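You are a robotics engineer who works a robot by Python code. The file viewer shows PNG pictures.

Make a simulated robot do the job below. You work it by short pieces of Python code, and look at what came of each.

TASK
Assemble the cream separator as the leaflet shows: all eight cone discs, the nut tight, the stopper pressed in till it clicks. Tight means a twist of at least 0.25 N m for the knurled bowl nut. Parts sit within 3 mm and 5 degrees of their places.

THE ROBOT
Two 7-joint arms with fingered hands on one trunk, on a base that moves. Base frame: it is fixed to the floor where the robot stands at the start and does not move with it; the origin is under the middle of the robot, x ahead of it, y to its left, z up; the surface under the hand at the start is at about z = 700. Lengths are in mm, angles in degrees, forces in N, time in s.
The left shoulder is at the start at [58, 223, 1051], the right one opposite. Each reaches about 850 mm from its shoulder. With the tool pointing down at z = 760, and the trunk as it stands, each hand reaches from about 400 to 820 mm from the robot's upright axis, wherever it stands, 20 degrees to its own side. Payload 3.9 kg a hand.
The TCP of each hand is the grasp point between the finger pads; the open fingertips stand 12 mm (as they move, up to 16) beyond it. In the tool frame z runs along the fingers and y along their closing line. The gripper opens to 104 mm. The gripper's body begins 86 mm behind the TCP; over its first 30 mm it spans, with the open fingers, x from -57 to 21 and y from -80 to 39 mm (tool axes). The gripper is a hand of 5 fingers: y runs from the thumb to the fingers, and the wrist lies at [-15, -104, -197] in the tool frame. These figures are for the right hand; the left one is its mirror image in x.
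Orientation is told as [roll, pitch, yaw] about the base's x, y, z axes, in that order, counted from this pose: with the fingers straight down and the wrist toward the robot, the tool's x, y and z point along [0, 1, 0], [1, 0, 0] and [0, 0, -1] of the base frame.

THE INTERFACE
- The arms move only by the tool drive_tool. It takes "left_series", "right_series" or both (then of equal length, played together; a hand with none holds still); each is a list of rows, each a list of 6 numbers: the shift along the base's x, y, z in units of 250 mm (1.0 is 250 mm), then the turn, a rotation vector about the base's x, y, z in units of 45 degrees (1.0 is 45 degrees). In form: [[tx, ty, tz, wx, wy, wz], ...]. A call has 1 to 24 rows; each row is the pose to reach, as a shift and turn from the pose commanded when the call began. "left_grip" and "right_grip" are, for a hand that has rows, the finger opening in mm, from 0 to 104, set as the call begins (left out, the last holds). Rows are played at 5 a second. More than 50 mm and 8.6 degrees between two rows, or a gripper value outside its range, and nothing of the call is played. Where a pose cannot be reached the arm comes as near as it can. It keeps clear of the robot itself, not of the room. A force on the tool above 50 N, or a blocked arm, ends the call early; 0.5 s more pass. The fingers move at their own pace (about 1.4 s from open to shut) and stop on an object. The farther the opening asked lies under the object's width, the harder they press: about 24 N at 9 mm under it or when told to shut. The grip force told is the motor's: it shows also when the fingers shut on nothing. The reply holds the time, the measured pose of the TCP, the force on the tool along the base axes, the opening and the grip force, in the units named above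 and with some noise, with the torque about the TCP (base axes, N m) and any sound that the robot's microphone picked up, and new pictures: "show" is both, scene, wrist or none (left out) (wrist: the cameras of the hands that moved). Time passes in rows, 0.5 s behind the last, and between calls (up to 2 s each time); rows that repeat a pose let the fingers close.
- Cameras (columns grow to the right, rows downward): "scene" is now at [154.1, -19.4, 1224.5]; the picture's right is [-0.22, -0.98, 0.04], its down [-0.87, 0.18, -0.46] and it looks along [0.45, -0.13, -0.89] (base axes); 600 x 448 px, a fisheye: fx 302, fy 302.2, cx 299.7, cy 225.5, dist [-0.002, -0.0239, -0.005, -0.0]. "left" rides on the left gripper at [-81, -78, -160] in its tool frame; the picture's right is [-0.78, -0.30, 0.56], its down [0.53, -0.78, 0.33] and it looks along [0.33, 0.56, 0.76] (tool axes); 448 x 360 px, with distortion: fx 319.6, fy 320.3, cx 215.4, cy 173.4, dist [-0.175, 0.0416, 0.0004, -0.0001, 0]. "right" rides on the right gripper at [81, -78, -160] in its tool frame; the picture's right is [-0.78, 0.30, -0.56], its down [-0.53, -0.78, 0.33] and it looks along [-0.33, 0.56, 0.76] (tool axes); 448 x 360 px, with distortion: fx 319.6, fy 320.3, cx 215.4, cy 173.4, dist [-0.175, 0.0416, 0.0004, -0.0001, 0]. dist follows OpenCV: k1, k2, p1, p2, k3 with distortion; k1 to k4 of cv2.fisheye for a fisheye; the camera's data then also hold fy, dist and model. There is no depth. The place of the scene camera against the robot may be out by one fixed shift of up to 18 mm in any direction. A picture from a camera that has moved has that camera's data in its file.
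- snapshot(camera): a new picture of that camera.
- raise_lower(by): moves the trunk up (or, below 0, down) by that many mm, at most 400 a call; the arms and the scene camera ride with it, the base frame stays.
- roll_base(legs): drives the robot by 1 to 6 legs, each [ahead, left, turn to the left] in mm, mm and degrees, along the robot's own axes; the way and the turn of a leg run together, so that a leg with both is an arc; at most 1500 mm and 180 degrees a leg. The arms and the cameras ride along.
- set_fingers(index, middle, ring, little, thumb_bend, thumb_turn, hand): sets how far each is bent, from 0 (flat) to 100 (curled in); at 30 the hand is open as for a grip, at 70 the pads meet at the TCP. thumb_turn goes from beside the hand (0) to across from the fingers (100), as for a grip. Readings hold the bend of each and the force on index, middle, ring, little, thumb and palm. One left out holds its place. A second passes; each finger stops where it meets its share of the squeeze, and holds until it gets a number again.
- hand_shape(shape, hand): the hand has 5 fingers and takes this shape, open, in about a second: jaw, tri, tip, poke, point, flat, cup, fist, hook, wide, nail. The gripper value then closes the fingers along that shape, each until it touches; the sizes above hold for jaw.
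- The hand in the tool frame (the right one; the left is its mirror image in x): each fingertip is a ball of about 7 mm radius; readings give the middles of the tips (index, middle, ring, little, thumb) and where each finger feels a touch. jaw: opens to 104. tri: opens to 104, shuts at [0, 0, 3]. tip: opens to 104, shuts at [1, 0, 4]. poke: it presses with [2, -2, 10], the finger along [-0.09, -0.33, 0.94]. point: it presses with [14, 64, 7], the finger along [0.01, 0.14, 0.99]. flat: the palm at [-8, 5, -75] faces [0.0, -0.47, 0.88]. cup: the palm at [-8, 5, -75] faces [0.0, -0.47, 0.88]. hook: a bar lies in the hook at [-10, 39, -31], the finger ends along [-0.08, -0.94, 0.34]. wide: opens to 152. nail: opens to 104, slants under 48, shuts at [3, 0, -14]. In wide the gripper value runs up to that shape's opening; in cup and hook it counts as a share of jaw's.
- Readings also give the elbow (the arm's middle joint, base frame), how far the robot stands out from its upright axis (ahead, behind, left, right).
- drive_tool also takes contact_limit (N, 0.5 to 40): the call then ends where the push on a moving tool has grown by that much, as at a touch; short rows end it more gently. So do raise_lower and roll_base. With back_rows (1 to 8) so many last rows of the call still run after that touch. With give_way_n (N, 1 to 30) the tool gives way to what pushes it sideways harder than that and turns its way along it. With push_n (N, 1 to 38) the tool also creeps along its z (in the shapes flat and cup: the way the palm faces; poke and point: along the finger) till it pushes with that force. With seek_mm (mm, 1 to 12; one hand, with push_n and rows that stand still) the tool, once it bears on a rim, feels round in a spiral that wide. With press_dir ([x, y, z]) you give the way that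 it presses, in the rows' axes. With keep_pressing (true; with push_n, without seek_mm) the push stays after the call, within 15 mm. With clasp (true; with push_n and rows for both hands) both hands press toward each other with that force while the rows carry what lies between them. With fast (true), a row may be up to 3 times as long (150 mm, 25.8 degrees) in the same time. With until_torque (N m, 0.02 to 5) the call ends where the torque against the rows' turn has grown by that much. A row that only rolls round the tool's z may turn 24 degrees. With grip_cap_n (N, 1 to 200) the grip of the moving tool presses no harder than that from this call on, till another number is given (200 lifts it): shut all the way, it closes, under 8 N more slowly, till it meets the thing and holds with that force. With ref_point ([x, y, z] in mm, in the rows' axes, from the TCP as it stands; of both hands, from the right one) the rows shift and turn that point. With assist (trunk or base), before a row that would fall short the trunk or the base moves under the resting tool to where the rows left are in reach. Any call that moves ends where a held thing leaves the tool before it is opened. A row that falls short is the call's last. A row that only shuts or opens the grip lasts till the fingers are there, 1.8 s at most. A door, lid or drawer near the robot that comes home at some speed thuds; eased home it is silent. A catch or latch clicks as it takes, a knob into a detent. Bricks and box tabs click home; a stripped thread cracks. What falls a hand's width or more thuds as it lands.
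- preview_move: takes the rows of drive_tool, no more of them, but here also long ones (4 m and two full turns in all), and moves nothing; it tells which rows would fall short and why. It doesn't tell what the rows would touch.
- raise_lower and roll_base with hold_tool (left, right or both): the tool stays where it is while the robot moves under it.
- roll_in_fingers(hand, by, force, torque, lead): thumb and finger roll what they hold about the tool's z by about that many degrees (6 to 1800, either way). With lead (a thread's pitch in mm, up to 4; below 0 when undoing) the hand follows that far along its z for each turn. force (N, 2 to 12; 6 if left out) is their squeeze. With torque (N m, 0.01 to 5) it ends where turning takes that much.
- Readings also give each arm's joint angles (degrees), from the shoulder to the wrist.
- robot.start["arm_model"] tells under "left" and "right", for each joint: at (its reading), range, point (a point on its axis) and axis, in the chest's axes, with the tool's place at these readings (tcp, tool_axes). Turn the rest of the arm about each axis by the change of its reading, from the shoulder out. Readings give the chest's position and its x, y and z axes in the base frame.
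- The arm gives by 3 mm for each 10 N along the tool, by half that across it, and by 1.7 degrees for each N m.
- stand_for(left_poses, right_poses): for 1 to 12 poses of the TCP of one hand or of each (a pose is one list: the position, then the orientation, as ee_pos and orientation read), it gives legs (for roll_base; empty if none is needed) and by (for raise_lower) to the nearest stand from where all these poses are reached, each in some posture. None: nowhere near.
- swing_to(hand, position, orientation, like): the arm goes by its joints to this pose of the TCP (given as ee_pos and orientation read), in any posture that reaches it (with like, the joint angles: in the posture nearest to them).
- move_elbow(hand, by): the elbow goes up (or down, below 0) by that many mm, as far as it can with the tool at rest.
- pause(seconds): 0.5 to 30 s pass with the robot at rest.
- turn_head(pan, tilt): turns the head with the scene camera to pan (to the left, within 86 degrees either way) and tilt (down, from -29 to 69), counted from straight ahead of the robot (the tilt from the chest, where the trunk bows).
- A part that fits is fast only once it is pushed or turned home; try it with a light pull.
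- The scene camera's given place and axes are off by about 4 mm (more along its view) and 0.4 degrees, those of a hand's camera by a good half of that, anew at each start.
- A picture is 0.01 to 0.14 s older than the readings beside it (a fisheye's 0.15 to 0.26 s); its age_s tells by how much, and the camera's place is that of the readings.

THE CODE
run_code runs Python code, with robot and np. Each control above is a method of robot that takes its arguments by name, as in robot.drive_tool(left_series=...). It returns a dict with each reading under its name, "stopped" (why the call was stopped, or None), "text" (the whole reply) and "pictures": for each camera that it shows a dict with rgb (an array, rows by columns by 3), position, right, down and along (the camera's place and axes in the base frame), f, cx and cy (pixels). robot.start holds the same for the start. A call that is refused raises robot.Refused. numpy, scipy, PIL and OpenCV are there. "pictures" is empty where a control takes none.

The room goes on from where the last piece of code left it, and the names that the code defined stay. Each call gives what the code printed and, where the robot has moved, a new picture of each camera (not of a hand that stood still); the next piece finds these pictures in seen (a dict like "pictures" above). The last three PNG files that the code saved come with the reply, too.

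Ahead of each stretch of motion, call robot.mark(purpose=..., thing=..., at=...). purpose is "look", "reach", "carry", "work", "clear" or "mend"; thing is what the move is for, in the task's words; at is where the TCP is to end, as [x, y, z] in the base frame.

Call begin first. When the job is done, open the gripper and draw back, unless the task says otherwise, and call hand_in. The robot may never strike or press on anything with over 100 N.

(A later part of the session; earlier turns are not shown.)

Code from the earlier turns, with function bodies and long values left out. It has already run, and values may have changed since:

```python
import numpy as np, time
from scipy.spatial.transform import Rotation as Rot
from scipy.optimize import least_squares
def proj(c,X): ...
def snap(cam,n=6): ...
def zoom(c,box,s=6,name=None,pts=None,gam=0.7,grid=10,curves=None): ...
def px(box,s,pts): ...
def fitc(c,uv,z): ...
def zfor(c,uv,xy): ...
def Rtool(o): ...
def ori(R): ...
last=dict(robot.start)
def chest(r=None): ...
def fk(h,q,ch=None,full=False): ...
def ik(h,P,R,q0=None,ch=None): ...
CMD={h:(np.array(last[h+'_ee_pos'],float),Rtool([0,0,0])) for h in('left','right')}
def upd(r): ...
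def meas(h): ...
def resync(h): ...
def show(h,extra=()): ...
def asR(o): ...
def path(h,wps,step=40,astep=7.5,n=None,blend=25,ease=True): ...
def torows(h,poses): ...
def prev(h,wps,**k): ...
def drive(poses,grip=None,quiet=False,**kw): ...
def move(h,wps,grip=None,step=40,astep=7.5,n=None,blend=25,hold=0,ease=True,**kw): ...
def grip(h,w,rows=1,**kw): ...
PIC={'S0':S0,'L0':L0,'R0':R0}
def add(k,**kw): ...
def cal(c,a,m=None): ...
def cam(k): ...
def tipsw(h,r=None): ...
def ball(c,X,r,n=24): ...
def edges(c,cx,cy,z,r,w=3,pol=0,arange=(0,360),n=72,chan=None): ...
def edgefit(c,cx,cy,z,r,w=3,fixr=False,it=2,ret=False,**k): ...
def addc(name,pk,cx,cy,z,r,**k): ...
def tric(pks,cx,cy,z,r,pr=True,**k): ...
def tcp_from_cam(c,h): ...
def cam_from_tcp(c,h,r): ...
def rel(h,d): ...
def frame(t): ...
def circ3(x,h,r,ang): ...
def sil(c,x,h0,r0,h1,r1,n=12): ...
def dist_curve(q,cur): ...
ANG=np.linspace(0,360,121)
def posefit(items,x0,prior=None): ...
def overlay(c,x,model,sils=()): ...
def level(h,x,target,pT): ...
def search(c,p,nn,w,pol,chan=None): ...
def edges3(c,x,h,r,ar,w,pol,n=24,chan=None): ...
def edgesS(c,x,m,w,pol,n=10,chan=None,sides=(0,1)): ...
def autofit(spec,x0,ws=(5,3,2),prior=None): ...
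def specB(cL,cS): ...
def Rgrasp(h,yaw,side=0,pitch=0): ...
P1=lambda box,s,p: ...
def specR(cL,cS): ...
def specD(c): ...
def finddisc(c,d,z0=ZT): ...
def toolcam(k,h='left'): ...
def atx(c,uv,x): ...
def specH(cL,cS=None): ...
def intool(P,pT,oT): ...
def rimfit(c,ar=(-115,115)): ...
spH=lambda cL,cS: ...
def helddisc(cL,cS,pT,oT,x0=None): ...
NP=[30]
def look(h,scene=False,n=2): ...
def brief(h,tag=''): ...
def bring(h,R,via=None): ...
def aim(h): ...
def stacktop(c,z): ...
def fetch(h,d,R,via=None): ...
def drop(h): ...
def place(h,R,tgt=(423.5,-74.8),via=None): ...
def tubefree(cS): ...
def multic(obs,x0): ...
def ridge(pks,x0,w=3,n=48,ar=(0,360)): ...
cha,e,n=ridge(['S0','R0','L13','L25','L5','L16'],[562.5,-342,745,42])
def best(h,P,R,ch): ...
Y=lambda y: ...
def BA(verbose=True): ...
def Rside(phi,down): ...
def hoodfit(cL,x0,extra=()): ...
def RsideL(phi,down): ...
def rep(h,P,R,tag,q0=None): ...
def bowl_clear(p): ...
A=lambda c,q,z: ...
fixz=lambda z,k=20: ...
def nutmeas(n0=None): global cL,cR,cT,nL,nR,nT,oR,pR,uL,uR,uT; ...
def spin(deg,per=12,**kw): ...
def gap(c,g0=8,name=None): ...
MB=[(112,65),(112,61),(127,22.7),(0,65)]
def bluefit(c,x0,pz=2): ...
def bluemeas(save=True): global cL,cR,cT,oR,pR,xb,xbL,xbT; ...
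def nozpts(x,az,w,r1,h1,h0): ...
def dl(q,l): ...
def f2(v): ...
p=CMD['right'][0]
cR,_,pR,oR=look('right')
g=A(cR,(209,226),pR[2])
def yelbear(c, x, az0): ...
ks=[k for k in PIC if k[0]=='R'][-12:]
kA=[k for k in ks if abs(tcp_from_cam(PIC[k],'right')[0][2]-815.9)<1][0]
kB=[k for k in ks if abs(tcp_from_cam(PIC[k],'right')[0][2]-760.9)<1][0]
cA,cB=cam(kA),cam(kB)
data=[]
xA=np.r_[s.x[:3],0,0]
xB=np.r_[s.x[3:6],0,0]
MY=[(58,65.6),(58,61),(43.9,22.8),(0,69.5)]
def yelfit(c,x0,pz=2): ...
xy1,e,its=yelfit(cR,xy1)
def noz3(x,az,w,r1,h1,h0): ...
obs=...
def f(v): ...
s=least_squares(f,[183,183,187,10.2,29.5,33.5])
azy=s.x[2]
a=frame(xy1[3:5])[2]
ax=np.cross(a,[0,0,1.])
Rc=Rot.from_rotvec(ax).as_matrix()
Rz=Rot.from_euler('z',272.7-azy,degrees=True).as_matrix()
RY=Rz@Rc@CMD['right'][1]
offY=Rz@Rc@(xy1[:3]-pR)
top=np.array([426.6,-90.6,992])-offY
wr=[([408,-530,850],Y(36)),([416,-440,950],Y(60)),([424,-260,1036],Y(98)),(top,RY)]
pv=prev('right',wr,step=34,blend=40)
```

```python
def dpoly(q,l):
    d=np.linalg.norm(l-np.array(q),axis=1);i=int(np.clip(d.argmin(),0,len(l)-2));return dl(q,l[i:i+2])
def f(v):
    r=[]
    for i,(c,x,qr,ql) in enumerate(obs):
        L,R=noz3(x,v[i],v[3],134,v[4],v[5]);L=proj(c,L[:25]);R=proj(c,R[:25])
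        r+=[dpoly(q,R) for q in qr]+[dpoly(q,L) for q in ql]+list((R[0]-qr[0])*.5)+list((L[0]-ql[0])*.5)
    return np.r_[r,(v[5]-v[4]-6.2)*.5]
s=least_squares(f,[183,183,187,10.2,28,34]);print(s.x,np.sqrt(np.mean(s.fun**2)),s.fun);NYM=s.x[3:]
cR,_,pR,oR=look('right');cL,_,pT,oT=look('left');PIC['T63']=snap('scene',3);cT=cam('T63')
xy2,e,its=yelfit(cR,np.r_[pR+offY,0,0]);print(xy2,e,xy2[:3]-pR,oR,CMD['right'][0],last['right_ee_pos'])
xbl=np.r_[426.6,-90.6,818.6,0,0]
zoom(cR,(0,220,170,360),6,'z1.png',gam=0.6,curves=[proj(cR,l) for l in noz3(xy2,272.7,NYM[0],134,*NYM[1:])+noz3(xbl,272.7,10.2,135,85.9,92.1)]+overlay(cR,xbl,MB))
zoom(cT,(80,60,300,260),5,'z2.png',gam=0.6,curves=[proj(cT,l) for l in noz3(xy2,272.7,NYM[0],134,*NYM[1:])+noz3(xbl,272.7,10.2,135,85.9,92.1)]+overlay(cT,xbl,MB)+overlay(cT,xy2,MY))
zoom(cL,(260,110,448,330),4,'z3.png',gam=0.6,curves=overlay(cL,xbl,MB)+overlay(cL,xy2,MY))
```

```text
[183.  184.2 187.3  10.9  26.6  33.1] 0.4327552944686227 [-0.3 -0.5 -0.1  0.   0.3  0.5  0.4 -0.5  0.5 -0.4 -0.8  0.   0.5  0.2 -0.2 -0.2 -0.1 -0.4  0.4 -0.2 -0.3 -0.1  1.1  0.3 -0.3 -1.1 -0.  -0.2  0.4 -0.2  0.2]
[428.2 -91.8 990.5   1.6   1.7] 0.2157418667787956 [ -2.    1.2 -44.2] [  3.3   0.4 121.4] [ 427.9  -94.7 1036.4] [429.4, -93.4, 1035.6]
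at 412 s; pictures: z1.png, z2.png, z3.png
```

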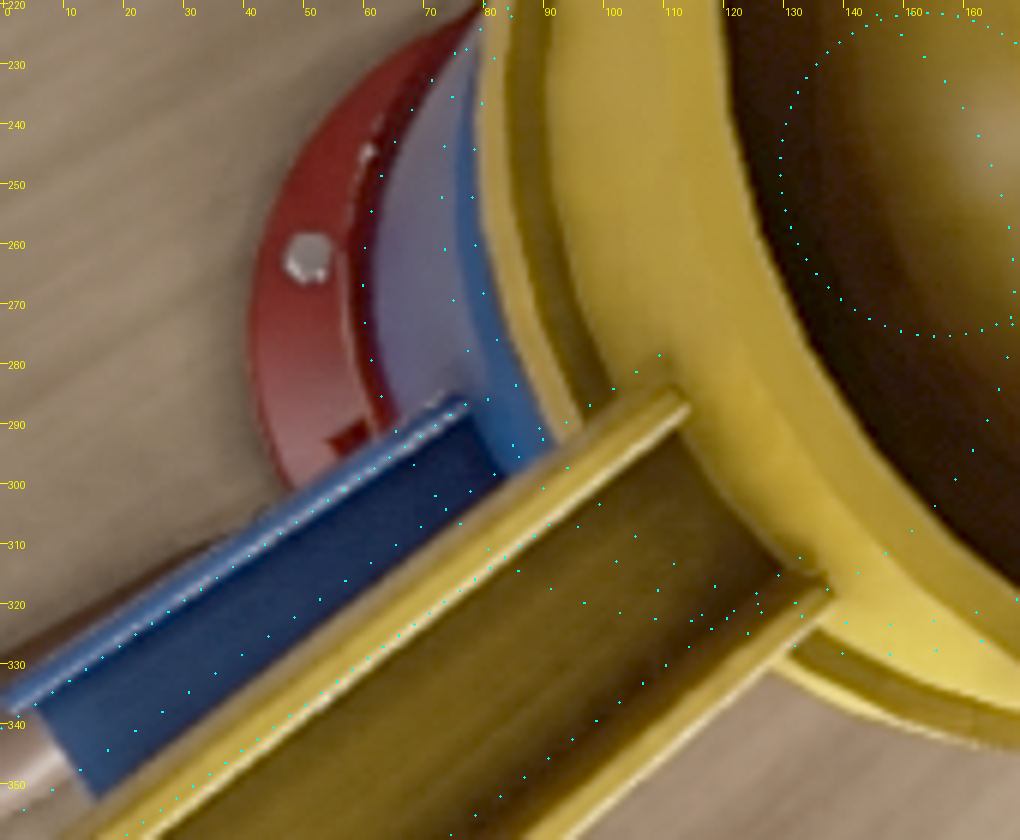

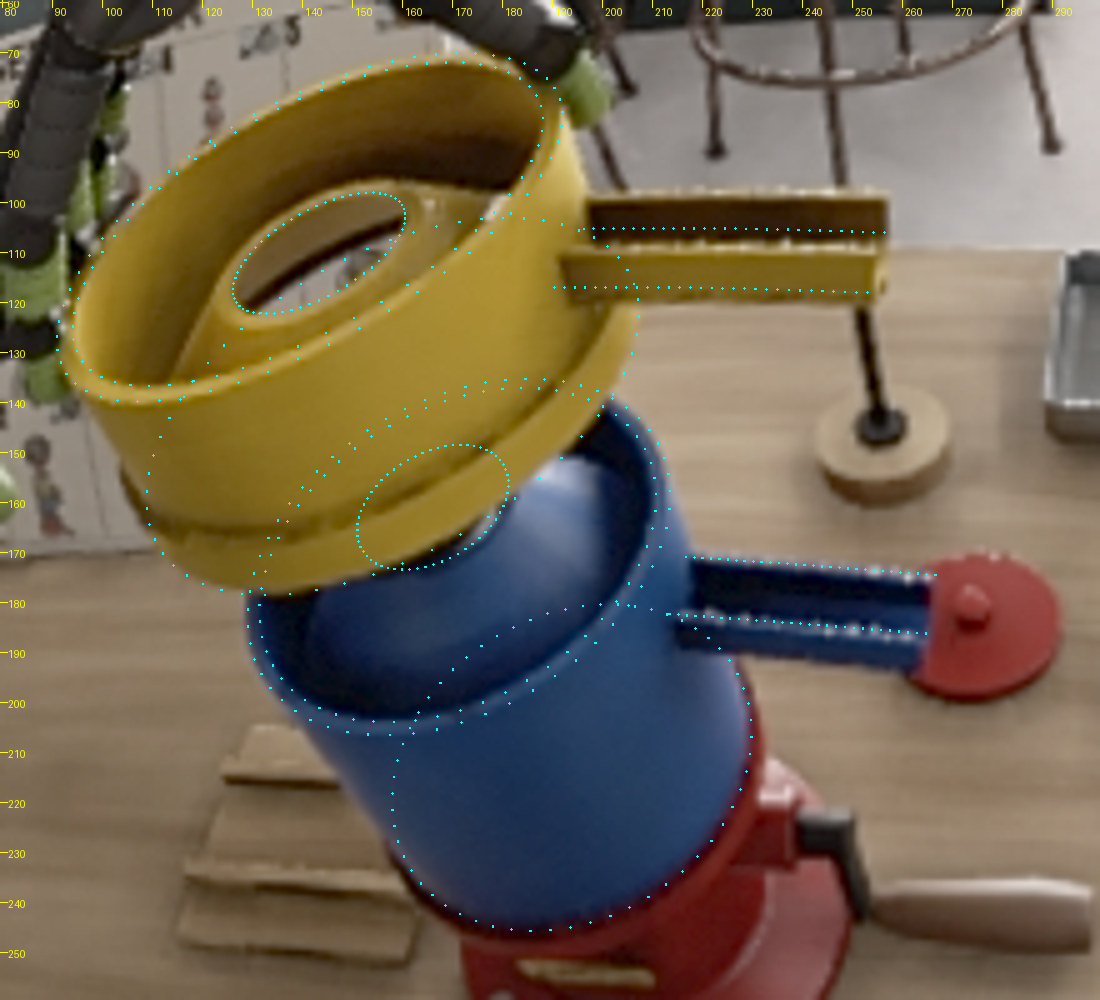

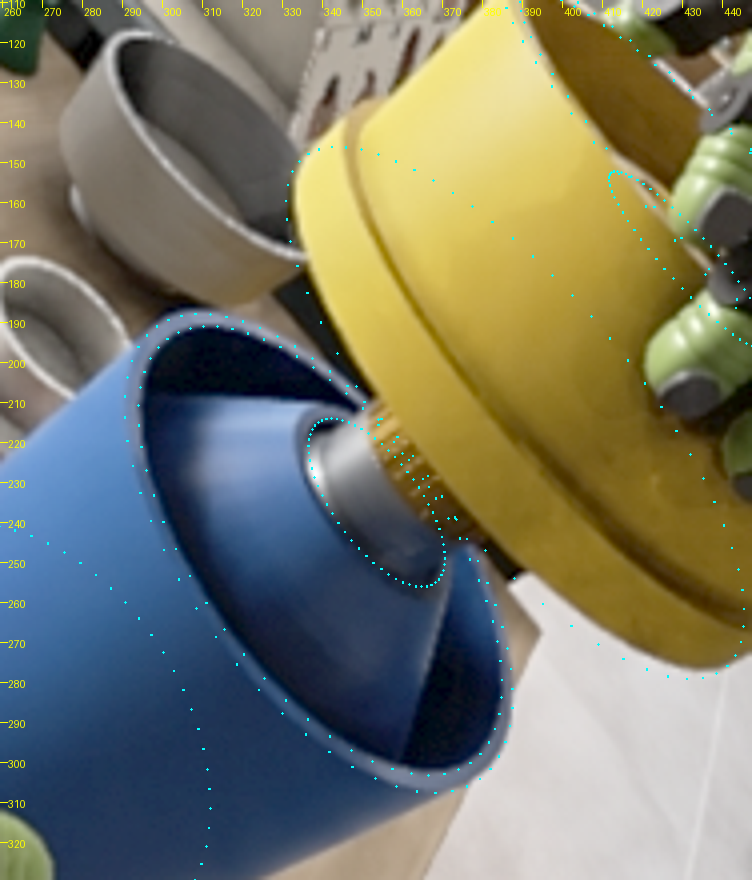

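```python
xyT2,e,its=autofit([(cT,('c',58,65.6),(100,250),0),(cT,('c',58,61),(-100,100),0),(cT,('c',43.9,22.8),(-180,180),0),(cT,('c',0,69.5),(-70,70),0)],xy2,ws=(3,2),prior=lambda x:[(x[2]-xy2[2])*.5,(x[3]-xy2[3])*.5,(x[4]-xy2[4])*.5]);print('T yel',xyT2,e)
obs2=obs+[(cR,xy2,[(113,286.5),(70,320.5),(20,358.5)],[(137,318),(115,338.5),(91.5,358.5)])]
def f(v):
    r=[]
    for i,(c,x,qr,ql) in enumerate(obs2):
        L,R=noz3(x,v[i],v[4],v[7],v[5],v[6]);L=proj(c,L[:25]);R=proj(c,R[:25])
        r+=[dpoly(q,R) for q in qr]+[dpoly(q,L) for q in ql]+list((R[0]-qr[0])*.5)+list((L[0]-ql[0])*.5)
    L,R=noz3(xyT2,v[3],v[4],v[7],v[5],v[6]);L=proj(cT,L);R=proj(cT,R)
    r+=list(L[-1]-(257,98.3))+list(R[-1]-(254.5,108.8))+list(R[0]-(192,109.5))+[dpoly((200,99.1),L)]
    return np.array(r)
s=least_squares(f,[183,184,187,276,10.8,28,34,134]);print(s.x,np.sqrt(np.mean(s.fun**2)),s.fun[-7:]);NYM=s.x[4:];azy=s.x[3]
# blue in the same pictures
xbR,e,its=autofit([(cR,('c',112,65),(-45,5),0),(cR,('c',0,65),(-45,5),0)],xbl,ws=(3,2),prior=fixz(818.6));print('R blue',xbR,e)
xbT3,e,its=autofit([(cT,('c',112,65),(-90,90),0),(cT,('c',112,61),(-90,90),0),(cT,('c',0,65),(-70,70),0)],xbl,ws=(3,2),prior=fixz(818.6));print('T blue',xbT3,e)
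xbL,e,its=autofit([(cL,('c',112,65),(-100,100),0),(cL,('c',112,61),(-100,100),0)],xbl,ws=(3,2),prior=fixz(818.6));print('L blue',xbL,e)
xyL,e,its=autofit([(cL,('c',0,69.5),(-90,90),0),(cL,('s',18,65.6,55,65.6),None,0)],xy2,ws=(4,2),prior=lambda x:[(x[2]-xy2[2])*.1,(x[3]-xy2[3])*.3,(x[4]-xy2[4])*.3]);print('L yel',xyL,e)
```

```text
T yel [430.8 -88.6 987.4   2.1   1.6] 0.5480380213379236
[182.6 183.5 186.6 275.1  10.5  34.8  38.7 137.5] 0.8987387327799882 [-0.  -0.1  0.   0.2 -2.6  2.4 -1.6]
R blue [427.6 -89.2 818.6  -0.   -0. ] 0.8676891693965998
T blue [427.3 -89.4 818.6  -0.   -0. ] 0.215663722183112
L blue [427.  -91.6 818.6  -0.   -0. ] 0.34465228514711393
L yel [428.3 -92.7 992.9   1.7   1.7] 0.44501350144507346
at 412 s; pictures: none, as the robot has not moved
```

```python
def alignpose(h,x,pT,target,daz):
    a=frame(x[3:5])[2];Rc=Rot.from_euler('z',daz,degrees=True).as_matrix()@Rot.from_rotvec(np.cross(a,[0,0,1.])).as_matrix()
    pn=np.array(target)+Rc@(pT-x[:3]);return CMD[h][0]+(pn-pT),Rc@CMD[h][1]
lag=np.array(last['right_ee_pos'])-CMD['right'][0]
P,R_=alignpose('right',xy2,pR,[427.4+0.5*lag[0],-89.6+0.5*lag[1],941],-2.9);print(P,ori(R_))
r=move('right',[(P+[0,0,22],R_),(P,None)],n=5,quiet=True);brief('right')
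def yelmeas():
    global cR,cL,cT,pR,oR,xy2,xyL,xbL,xnut
    cR,_,pR,oR=look('right');cL,_,pT,oT=look('left');k='T%d'%NP[0];PIC[k]=snap('scene',3);cT=cam(k)
    xy2,e,its=yelfit(cR,np.r_[pR+[-1,2,-44.2],0,0]);print('R yel',xy2,round(e,2),xy2[:3]-pR,oR,CMD['right'][0],last['right_ee_pos'])
    xnut,e,its=autofit([(cR,('c',0,9.2),(-180,180),0)],np.r_[xy2[:2],973.3,0,0],ws=(5,3,2),prior=fixz(973.3));print('R nut',xnut,round(e,2))
    xbL,e,its=autofit([(cL,('c',0,65),(-70,10),0),(cL,('s',5,65,85,65),None,0)],xbl,ws=(3,2),prior=fixz(818.6));print('L blue',xbL,round(e,2))
    xyL,e,its=autofit([(cL,('c',0,69.5),(-90,90),0),(cL,('s',18,65.6,55,65.6),None,0)],xy2,ws=(4,2),prior=lambda x:[(x[1]-xy2[1])*.5,(x[3]-xy2[3])*.3,(x[4]-xy2[4])*.3]);print('L yel',xyL,round(e,2))
    zoom(cR,(0,110,300,360),4,'z1.png',gam=0.6,curves=[proj(cR,l) for l in noz3(xy2,272.7,NYM[0],134,*NYM[1:3])+noz3(xbl,272.7,10.2,135,85.9,92.1)]+overlay(cR,xy2,MY))
    zoom(cT,(90,80,310,280),5,'z2.png',gam=0.6)
    zoom(cL,(220,120,448,360),4,'z3.png',gam=0.6,curves=overlay(cL,xbL,MB)+overlay(cL,xyL,MY))
yelmeas()
```

```text
[426.5 -93.2 986.8] [  0.9   0.2 118.3]
 t 415.5 [428.0, -92.8, 985.8] F [-0.6, -0.6, -0.5] w 118.8 ff [8.3, 12.3, 10.6, 0.0, 29.8, 0.0]  
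R yel [425.8 -90.  939.3   0.1  -0.3] 0.34 [ -0.9   2.8 -45.2] [  1.   -0.1 118.7] [426.5 -93.2 986.8] [428.0, -92.8, 985.8]
R nut [423.4 -91.2 973.3  -0.    0. ] 1.0
L blue [427.2 -91.6 818.6  -0.    0. ] 0.67
L yel [427.  -89.9 941.8  -0.2  -0.4] 0.43
at 416 s; pictures: scene, right, z1.png, z2.png, z3.png
```

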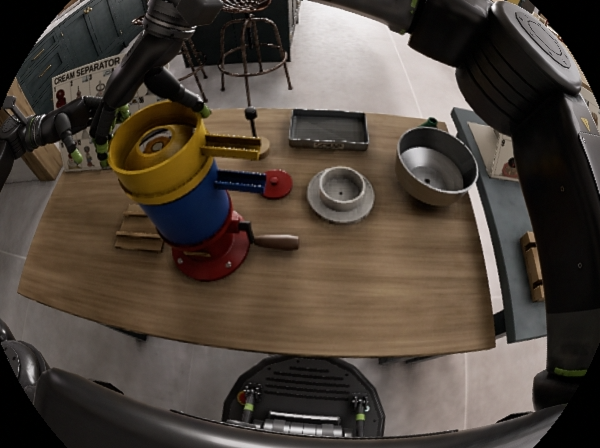

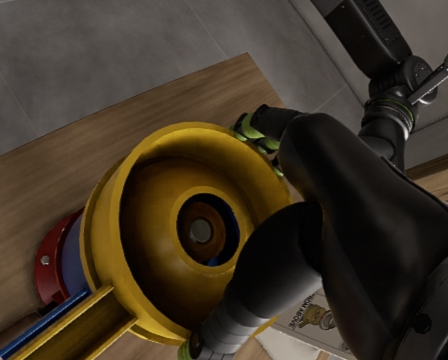

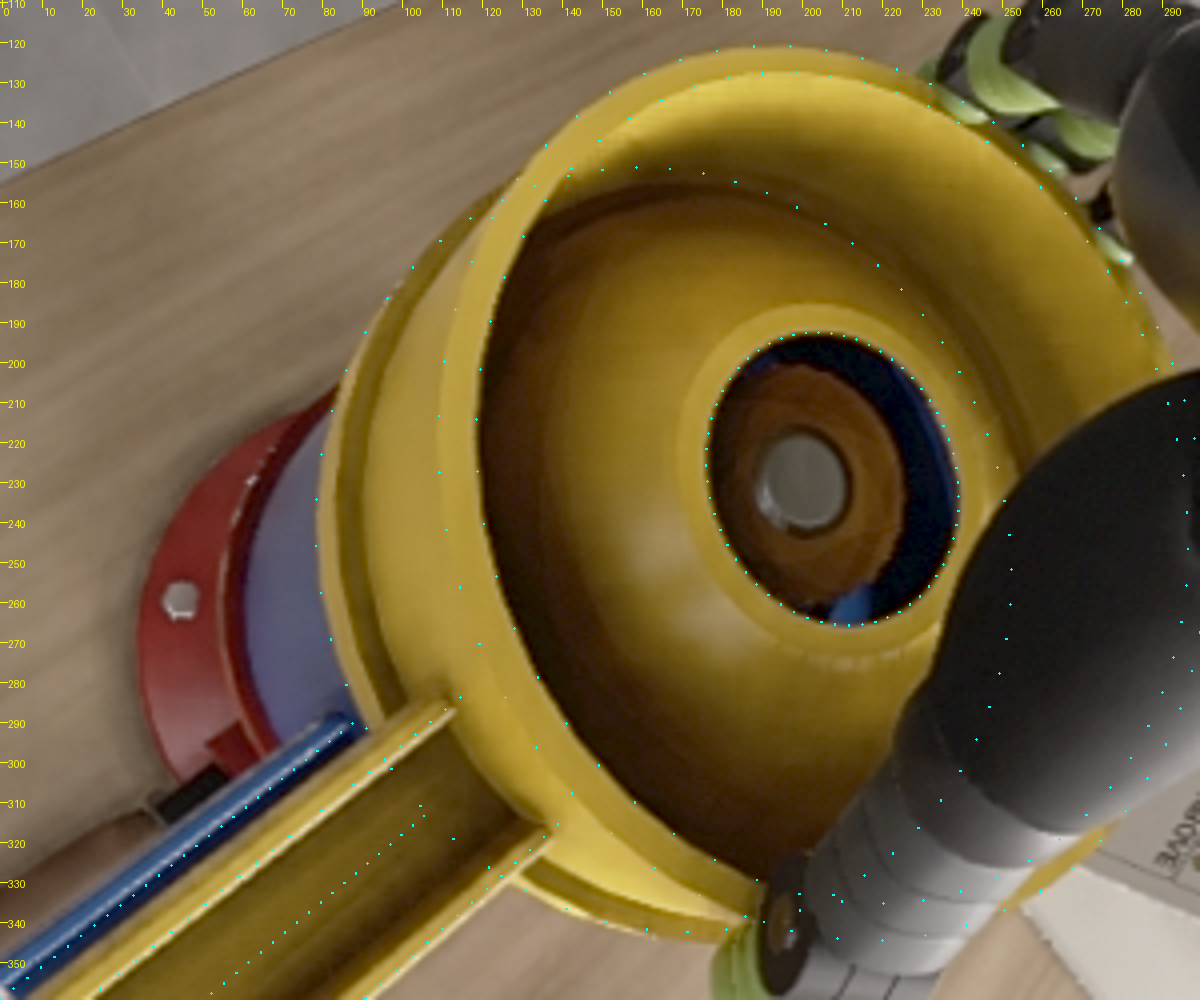

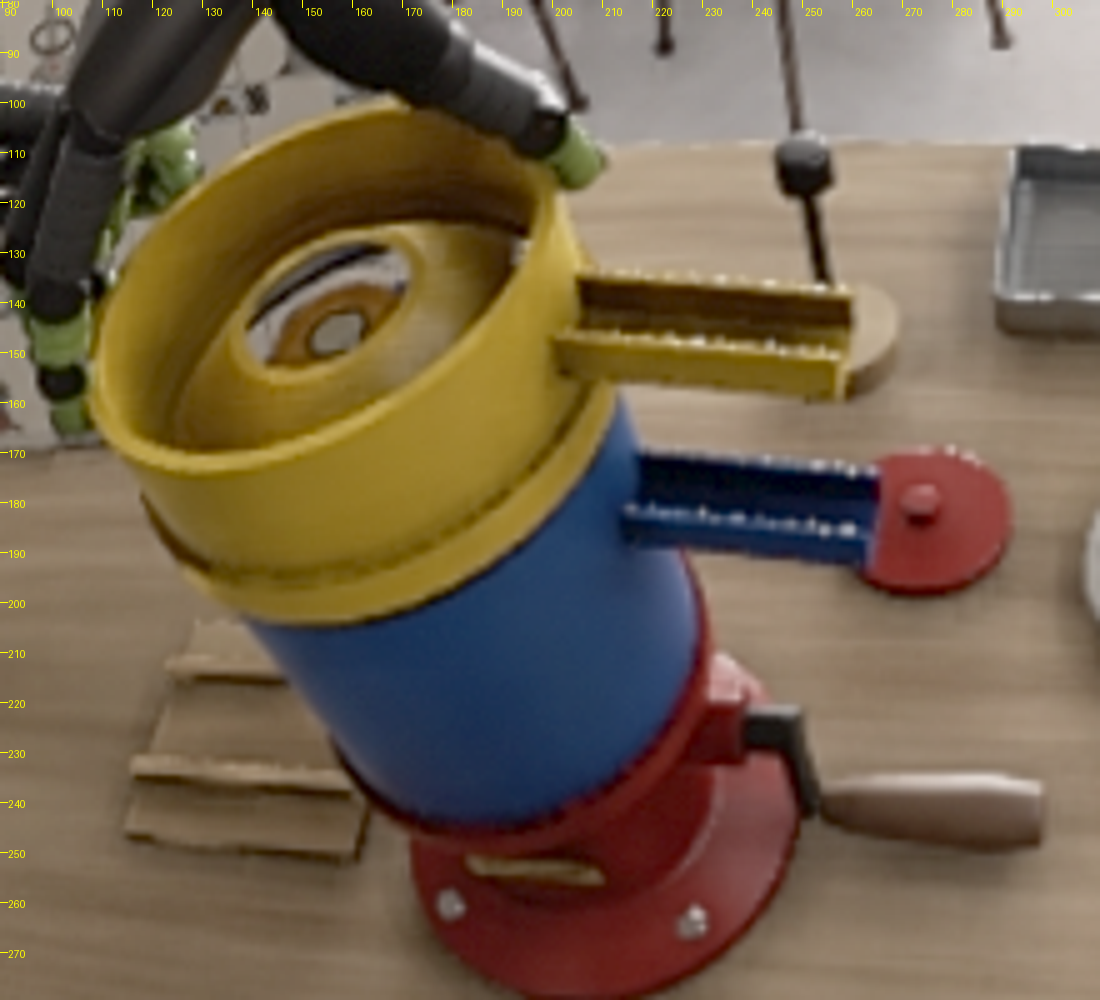

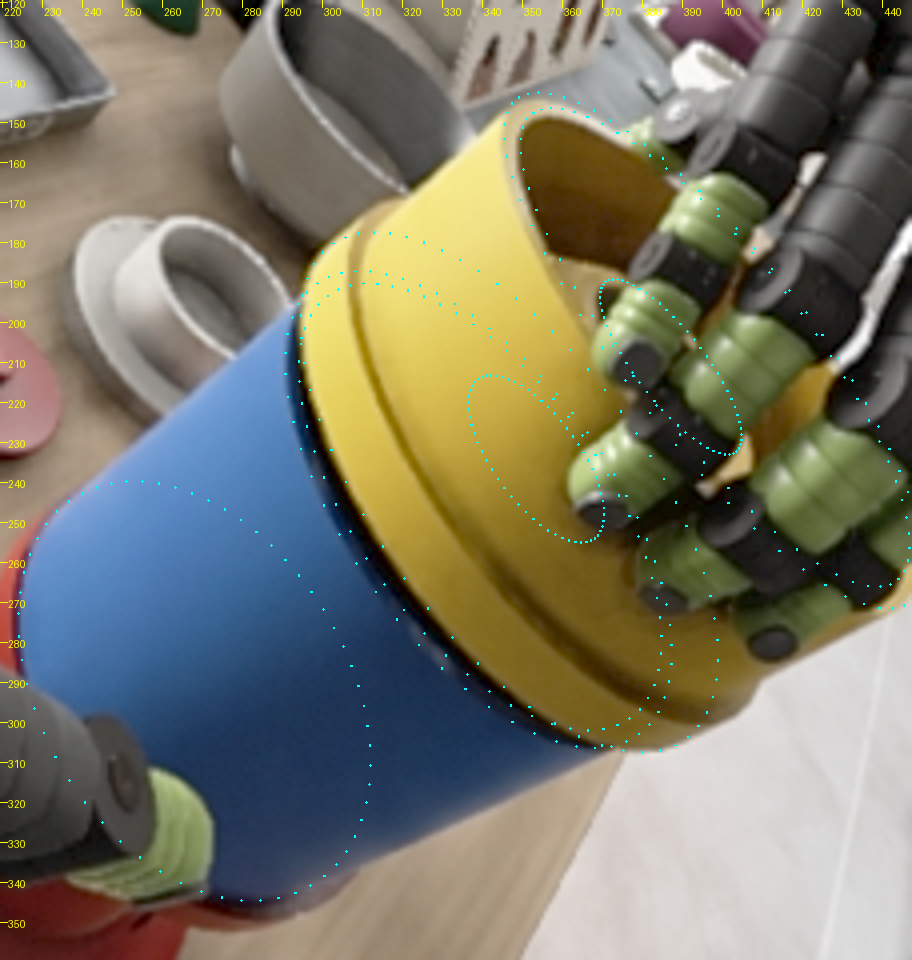

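```python
g=A(cR,(200.5,229.5),973.3);print(g,xy2[:2]-g[:2])
d=np.clip(g[:2]-xy2[:2],-1.5,1.5)*0.6;print(d)
p=CMD['right'][0]
r=move('right',[(p+[d[0],d[1],-5],None),(p+[d[0],d[1],-28],None)],n=7,ease=False,contact_limit=5,quiet=True);brief('right');print(last['right_wrist_torque'],last['right_touch'])
yelmeas()
```

```text
[424.6 -89.9 973.3] [ 1.2 -0.1]
[-0.7  0.1]
 t 420.3 [426.5, -93.0, 966.5] F [-0.8, 0.6, -0.8] w 119.3 ff [7.3, 13.6, 11.3, 0.0, 31.1, 0.0] stopped in row 7 (right hand): the force on the tool changed by as much as was asked; the commanded pose now lies on the row's line, as far along as the tool got 
[-0.03, -0.02, 0.02] [[9.1, 66.4, -11.3], [-9.0, 66.5, -1.1], [-27.8, 61.7, -7.9], None, [-9.9, -60.2, -11.9]]
R yel [424.9 -88.3 921.3   0.   -0.3] 0.41 [ -1.1   3.3 -45.1] [  0.8   0.2 118.6] [426.5 -93.  966.5] [426.5, -93.0, 966.5]
R nut [427.1 -89.4 973.3   0.    0. ] 0.97
L blue [427.  -91.6 818.6  -0.    0. ] 0.61
L yel [425.5 -89.5 923.2  -0.1  -0.5] 0.47
at 421 s; pictures: scene, right, z1.png, z2.png, z3.png
```

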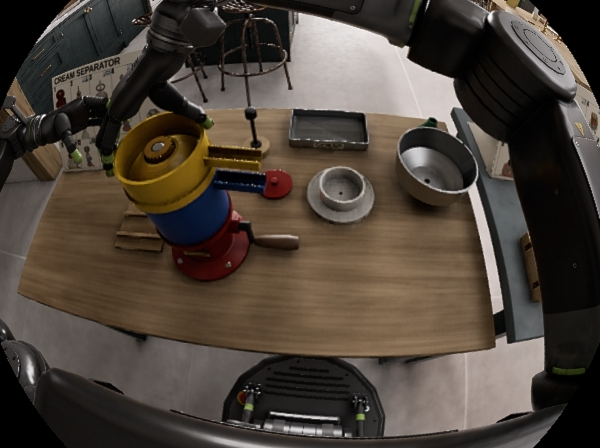

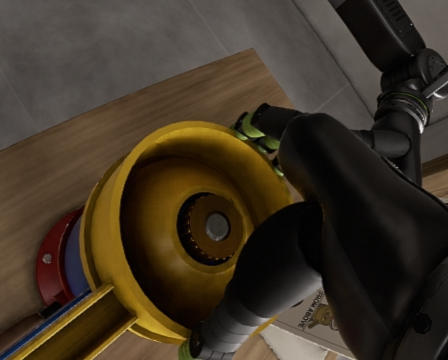

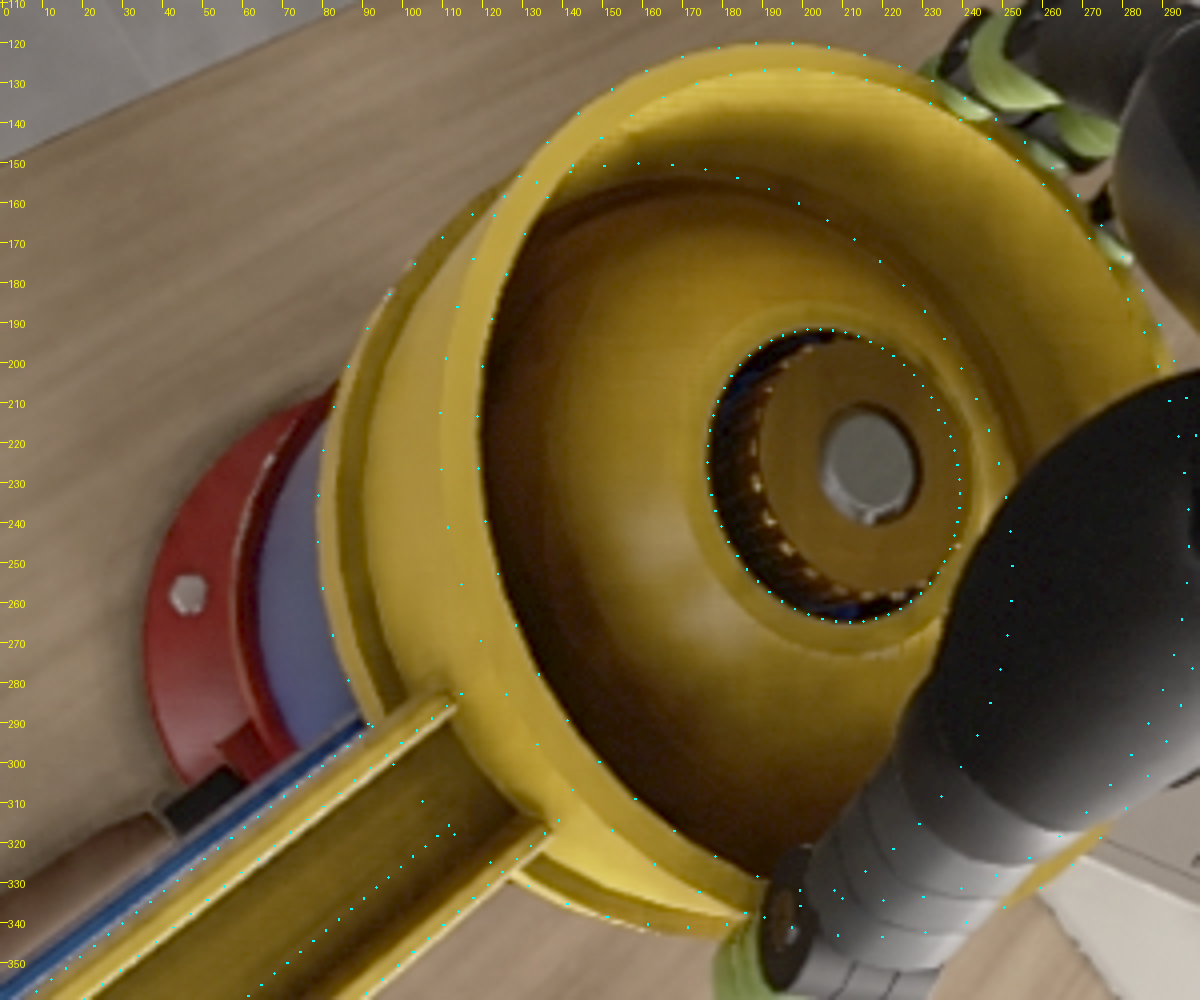

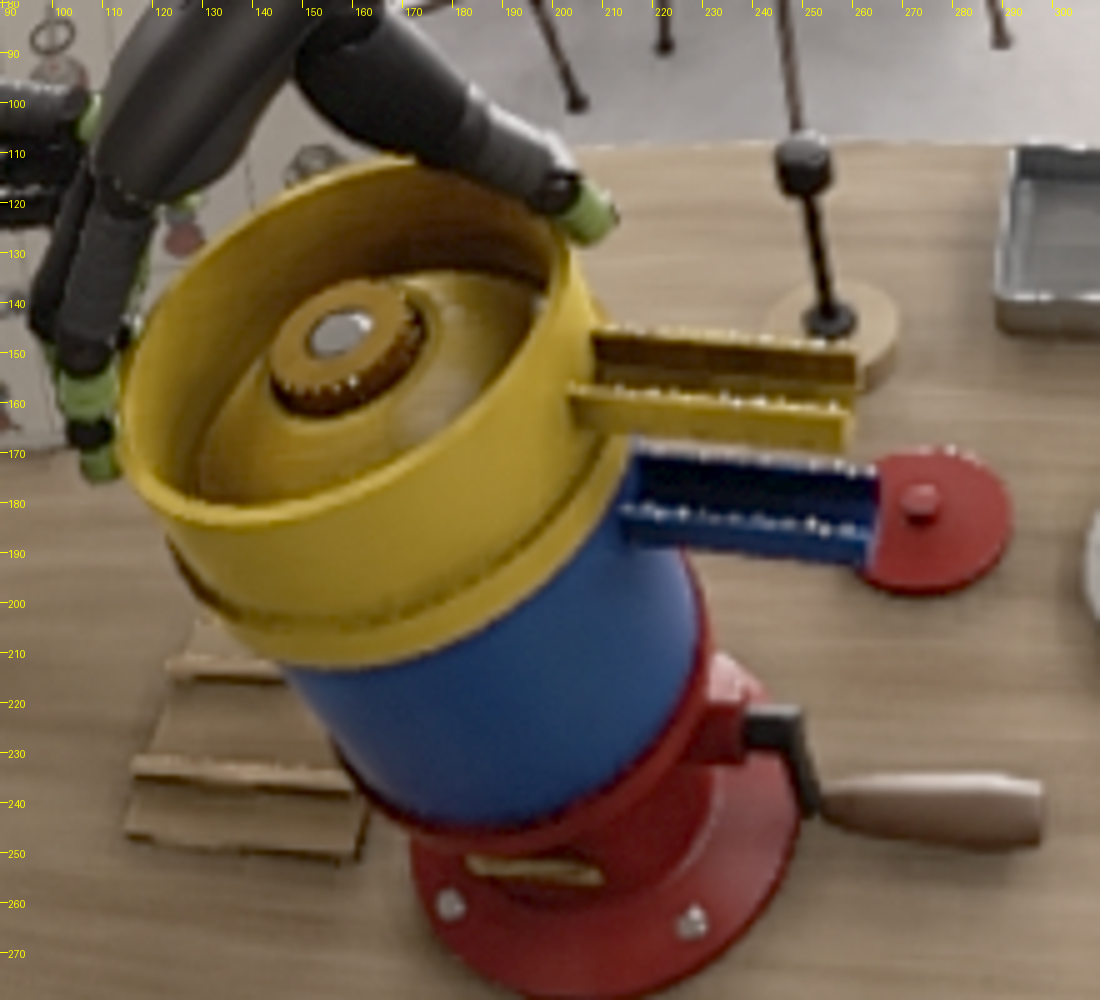

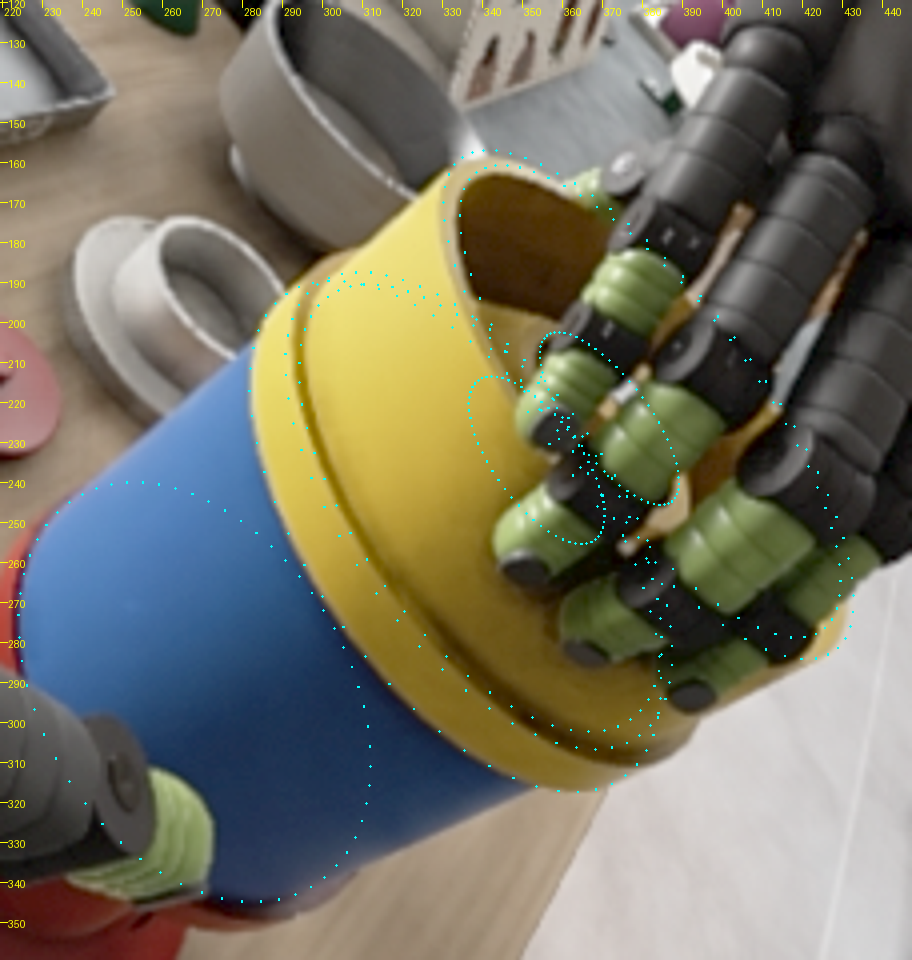

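```python
robot.mark(purpose='reach',thing='float chamber',at=[562,-341.5,731])
pr=CMD['right'][0]
psr=[CMD['right']]*4+path('right',[(pr+[0,0,42],None),([505,-235,1005],Y(100)),([558,-332,885],Y(82)),([562,-341.5,805],Y(80))],n=14,blend=25)
r=robot.preview_move(right_series=torows('right',psr));print(r['text'][:700])
print([ (round(np.linalg.norm(b[0]-a[0])),round(np.degrees(Rot.from_matrix(b[1]@a[1].T).magnitude()))) for a,b in zip(psr[:-1],psr[1:])])
print([p[0].round().tolist() for p in psr[3:12]])
if 'every row is in reach' in r['text']:
    r=drive({'right':psr},{'right':152},quiet=True);brief('right');print(last['right_joint angles'],last['right_elbow'])
    cR,_,pR,oR=look('right');cL,_,pT,oT=look('left');PIC['T64']=snap('scene',3);cT=cam('T64');print(pR,oR,cha)
    zoom(cR,(30,140,260,360),4,'z1.png',gam=0.7,curves=overlay(cR,np.r_[562,-341.5,699,0,0],[(45.5,45),(45.5,41),(0,69),(13,69)]))
    zoom(cL,(200,120,448,360),4,'z2.png',gam=0.6)
    zoom(cT,(100,100,320,290),4,'z3.png',gam=0.6)
```

```text
every row is in reach
right fingertips at the last pose, as now bent (base frame): [[565.0, -268.0, 811.0], [584.0, -274.0, 806.0], [601.0, -282.0, 807.0], [615.0, -291.0, 826.0], [561.0, -411.0, 808.0]]
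[(0, 0), (0, 0), (0, 0), (17, 0), (25, 1), (32, 4), (34, 4), (34, 4), (34, 4), (32, 4), (34, 4), (34, 4), (34, 4), (34, 4), (33, 1), (34, 1), (17, 0)]
[[426.0, -93.0, 966.0], [426.0, -93.0, 984.0], [433.0, -104.0, 1005.0], [448.0, -132.0, 1008.0], [465.0, -162.0, 1007.0], [481.0, -192.0, 1006.0], [498.0, -222.0, 1004.0], [511.0, -247.0, 990.0], [523.0, -267.0, 965.0]]
 t 426.5 [561.3, -343.5, 804.5] F [-0.2, 0.2, 0.1] w 151.5 ff [0.0, 0.1, 0.0, 0.1, 0.0, 0.0]  
[101.1, 31.9, -99.9, 90.0, 109.0, -46.9, -30.1] [380.6, -691.4, 1051.5]
[ 562.3 -342.4  803.3] [ 0.1 -0.3 79.9] [ 564.2 -344.9  743.    44.2]
at 427 s; pictures: scene, right, z1.png, z2.png, z3.png
```

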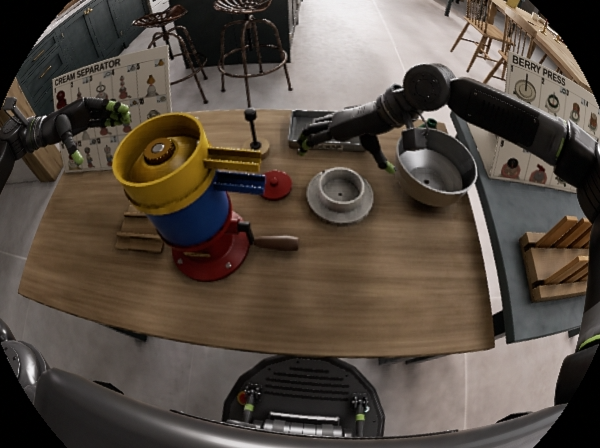

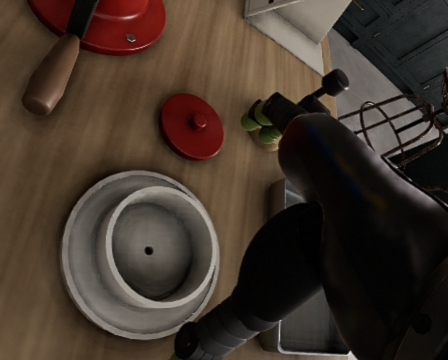

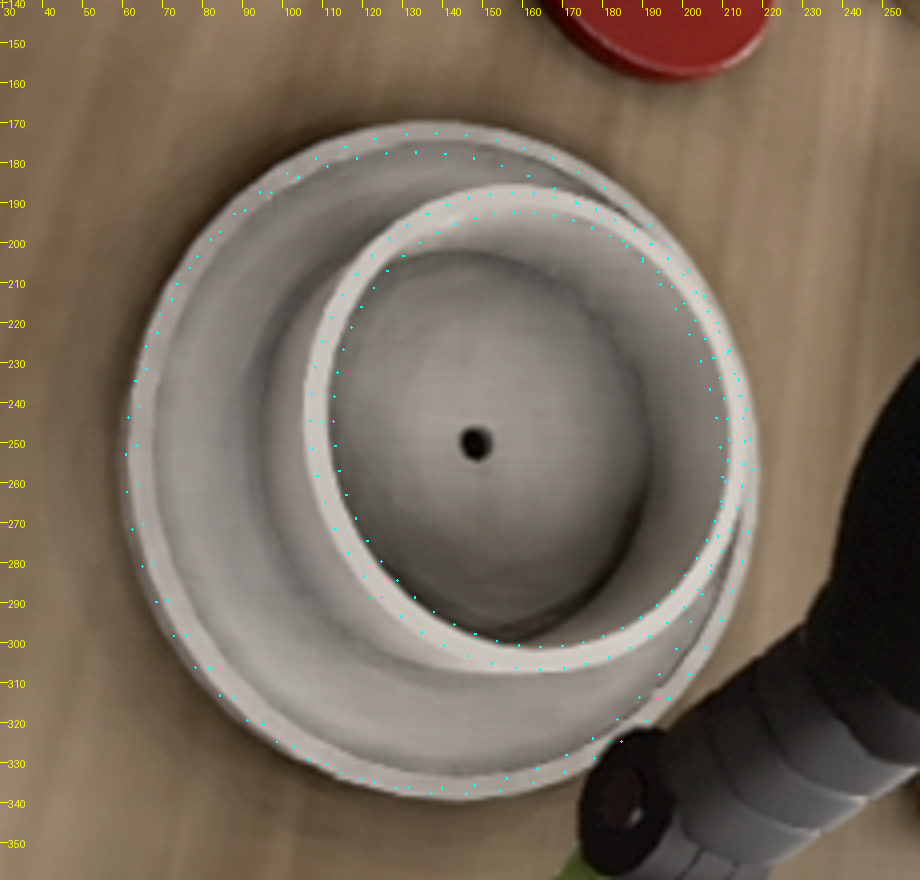

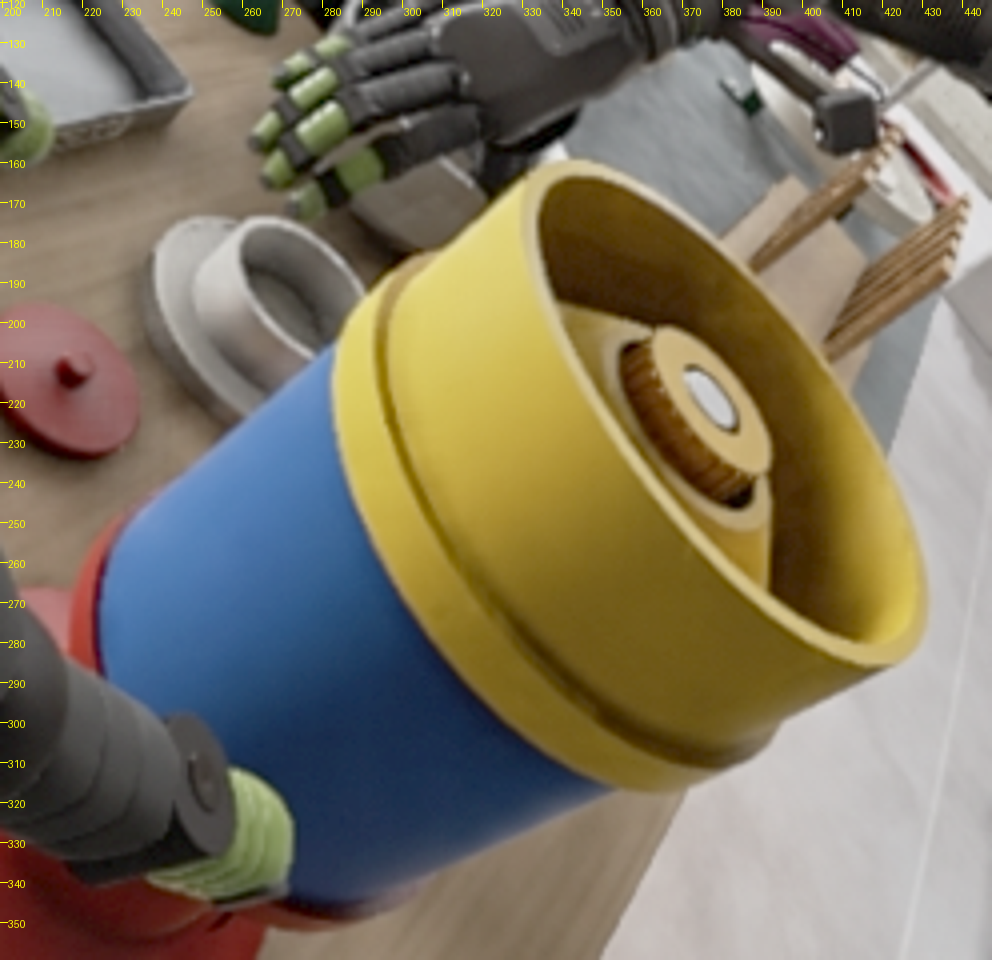

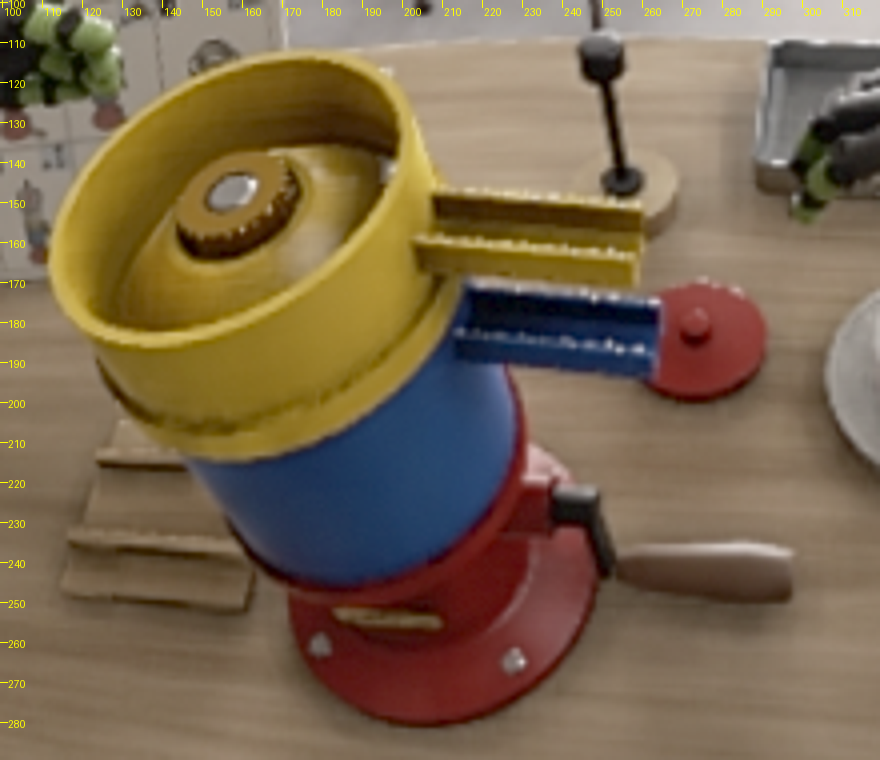

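```python
def modelfit(views,circles,x0s,free,iters=(3,2)):
    """views: list of cams; circles: list of [h,r,{view:(ar,pol)}]; free: list of (circle idx, 0|1)"""
    xs=[np.array(x,float) for x in x0s];C=[[c[0],c[1]] for c in circles]
    for w in iters:
        Q=[(i,j,edges3(views[i],xs[i],C[j][0],C[j][1],ar,w if views[i]['model']!='fisheye' else max(1.5,w*.6),pol,n=30)) for j,c in enumerate(circles) for i,(ar,pol) in c[2].items()]
        def f(v):
            CC=[list(c) for c in C]
            for k,(j,m) in enumerate(free): CC[j][m]=v[3*len(views)+k]
            r=[]
            for i,j,q in Q:
                if len(q): r+=list(dist_curve(q,proj(views[i],circ3(np.r_[v[3*i:3*i+3],0,0],CC[j][0],CC[j][1],ANG))))
            for i in range(len(views)): r+=[(v[3*i+2]-x0s[i][2])*1.0]+list((v[3*i:3*i+2]-v[:2])*0.3)
            return np.array(r)
        s=least_squares(f,np.r_[np.concatenate([x[:3] for x in xs]),[C[j][m] for j,m in free]],loss='soft_l1',f_scale=0.4)
        xs=[np.r_[s.x[3*i:3*i+3],0,0] for i in range(len(views))]
        for k,(j,m) in enumerate(free): C[j][m]=s.x[3*len(views)+k]
    print([x[:3] for x in xs],np.array(C),np.sqrt(np.mean(s.fun**2)));return xs,C
circles=[[45.5,46,{0:((-180,180),0),1:((-100,100),0)}],[45.5,42,{0:((-180,180),0),1:((100,260),0)}],[13,70,{0:((-130,90),0),1:((100,260),0)}],[13,66,{0:((-120,90),0)}],[14,3.5,{0:((-180,180),0)}]]
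xs,MC=modelfit([cR,cT],circles,[[562.3,-341,699,0,0],[562,-341,699,0,0]],[(0,0),(0,1),(1,0),(1,1),(2,0),(2,1),(3,0),(3,1),(4,0),(4,1)])
xc=xs[0];print(xc[:2]-pR[:2])
zoom(cR,(50,160,230,350),5,'z1.png',gam=0.9,curves=overlay(cR,xc,MC))
zoom(cT,(300,158,385,230),11,'z2.png',gam=0.9,curves=overlay(cT,xs[1],MC))
zoom(cam('L77'),(205,150,285,220),11,'z3.png',gam=0.9)
```

```text
[array([ 561.9, -340.9,  699. ]), array([ 561.6, -341.1,  699. ])] [[45.2 46.3]
 [44.5 42. ]
 [13.5 70.8]
 [13.6 66.4]
 [11.1  3.5]] 0.3849666402344796
[-0.4  1.6]
at 427 s; pictures: z1.png, z2.png, z3.png
```

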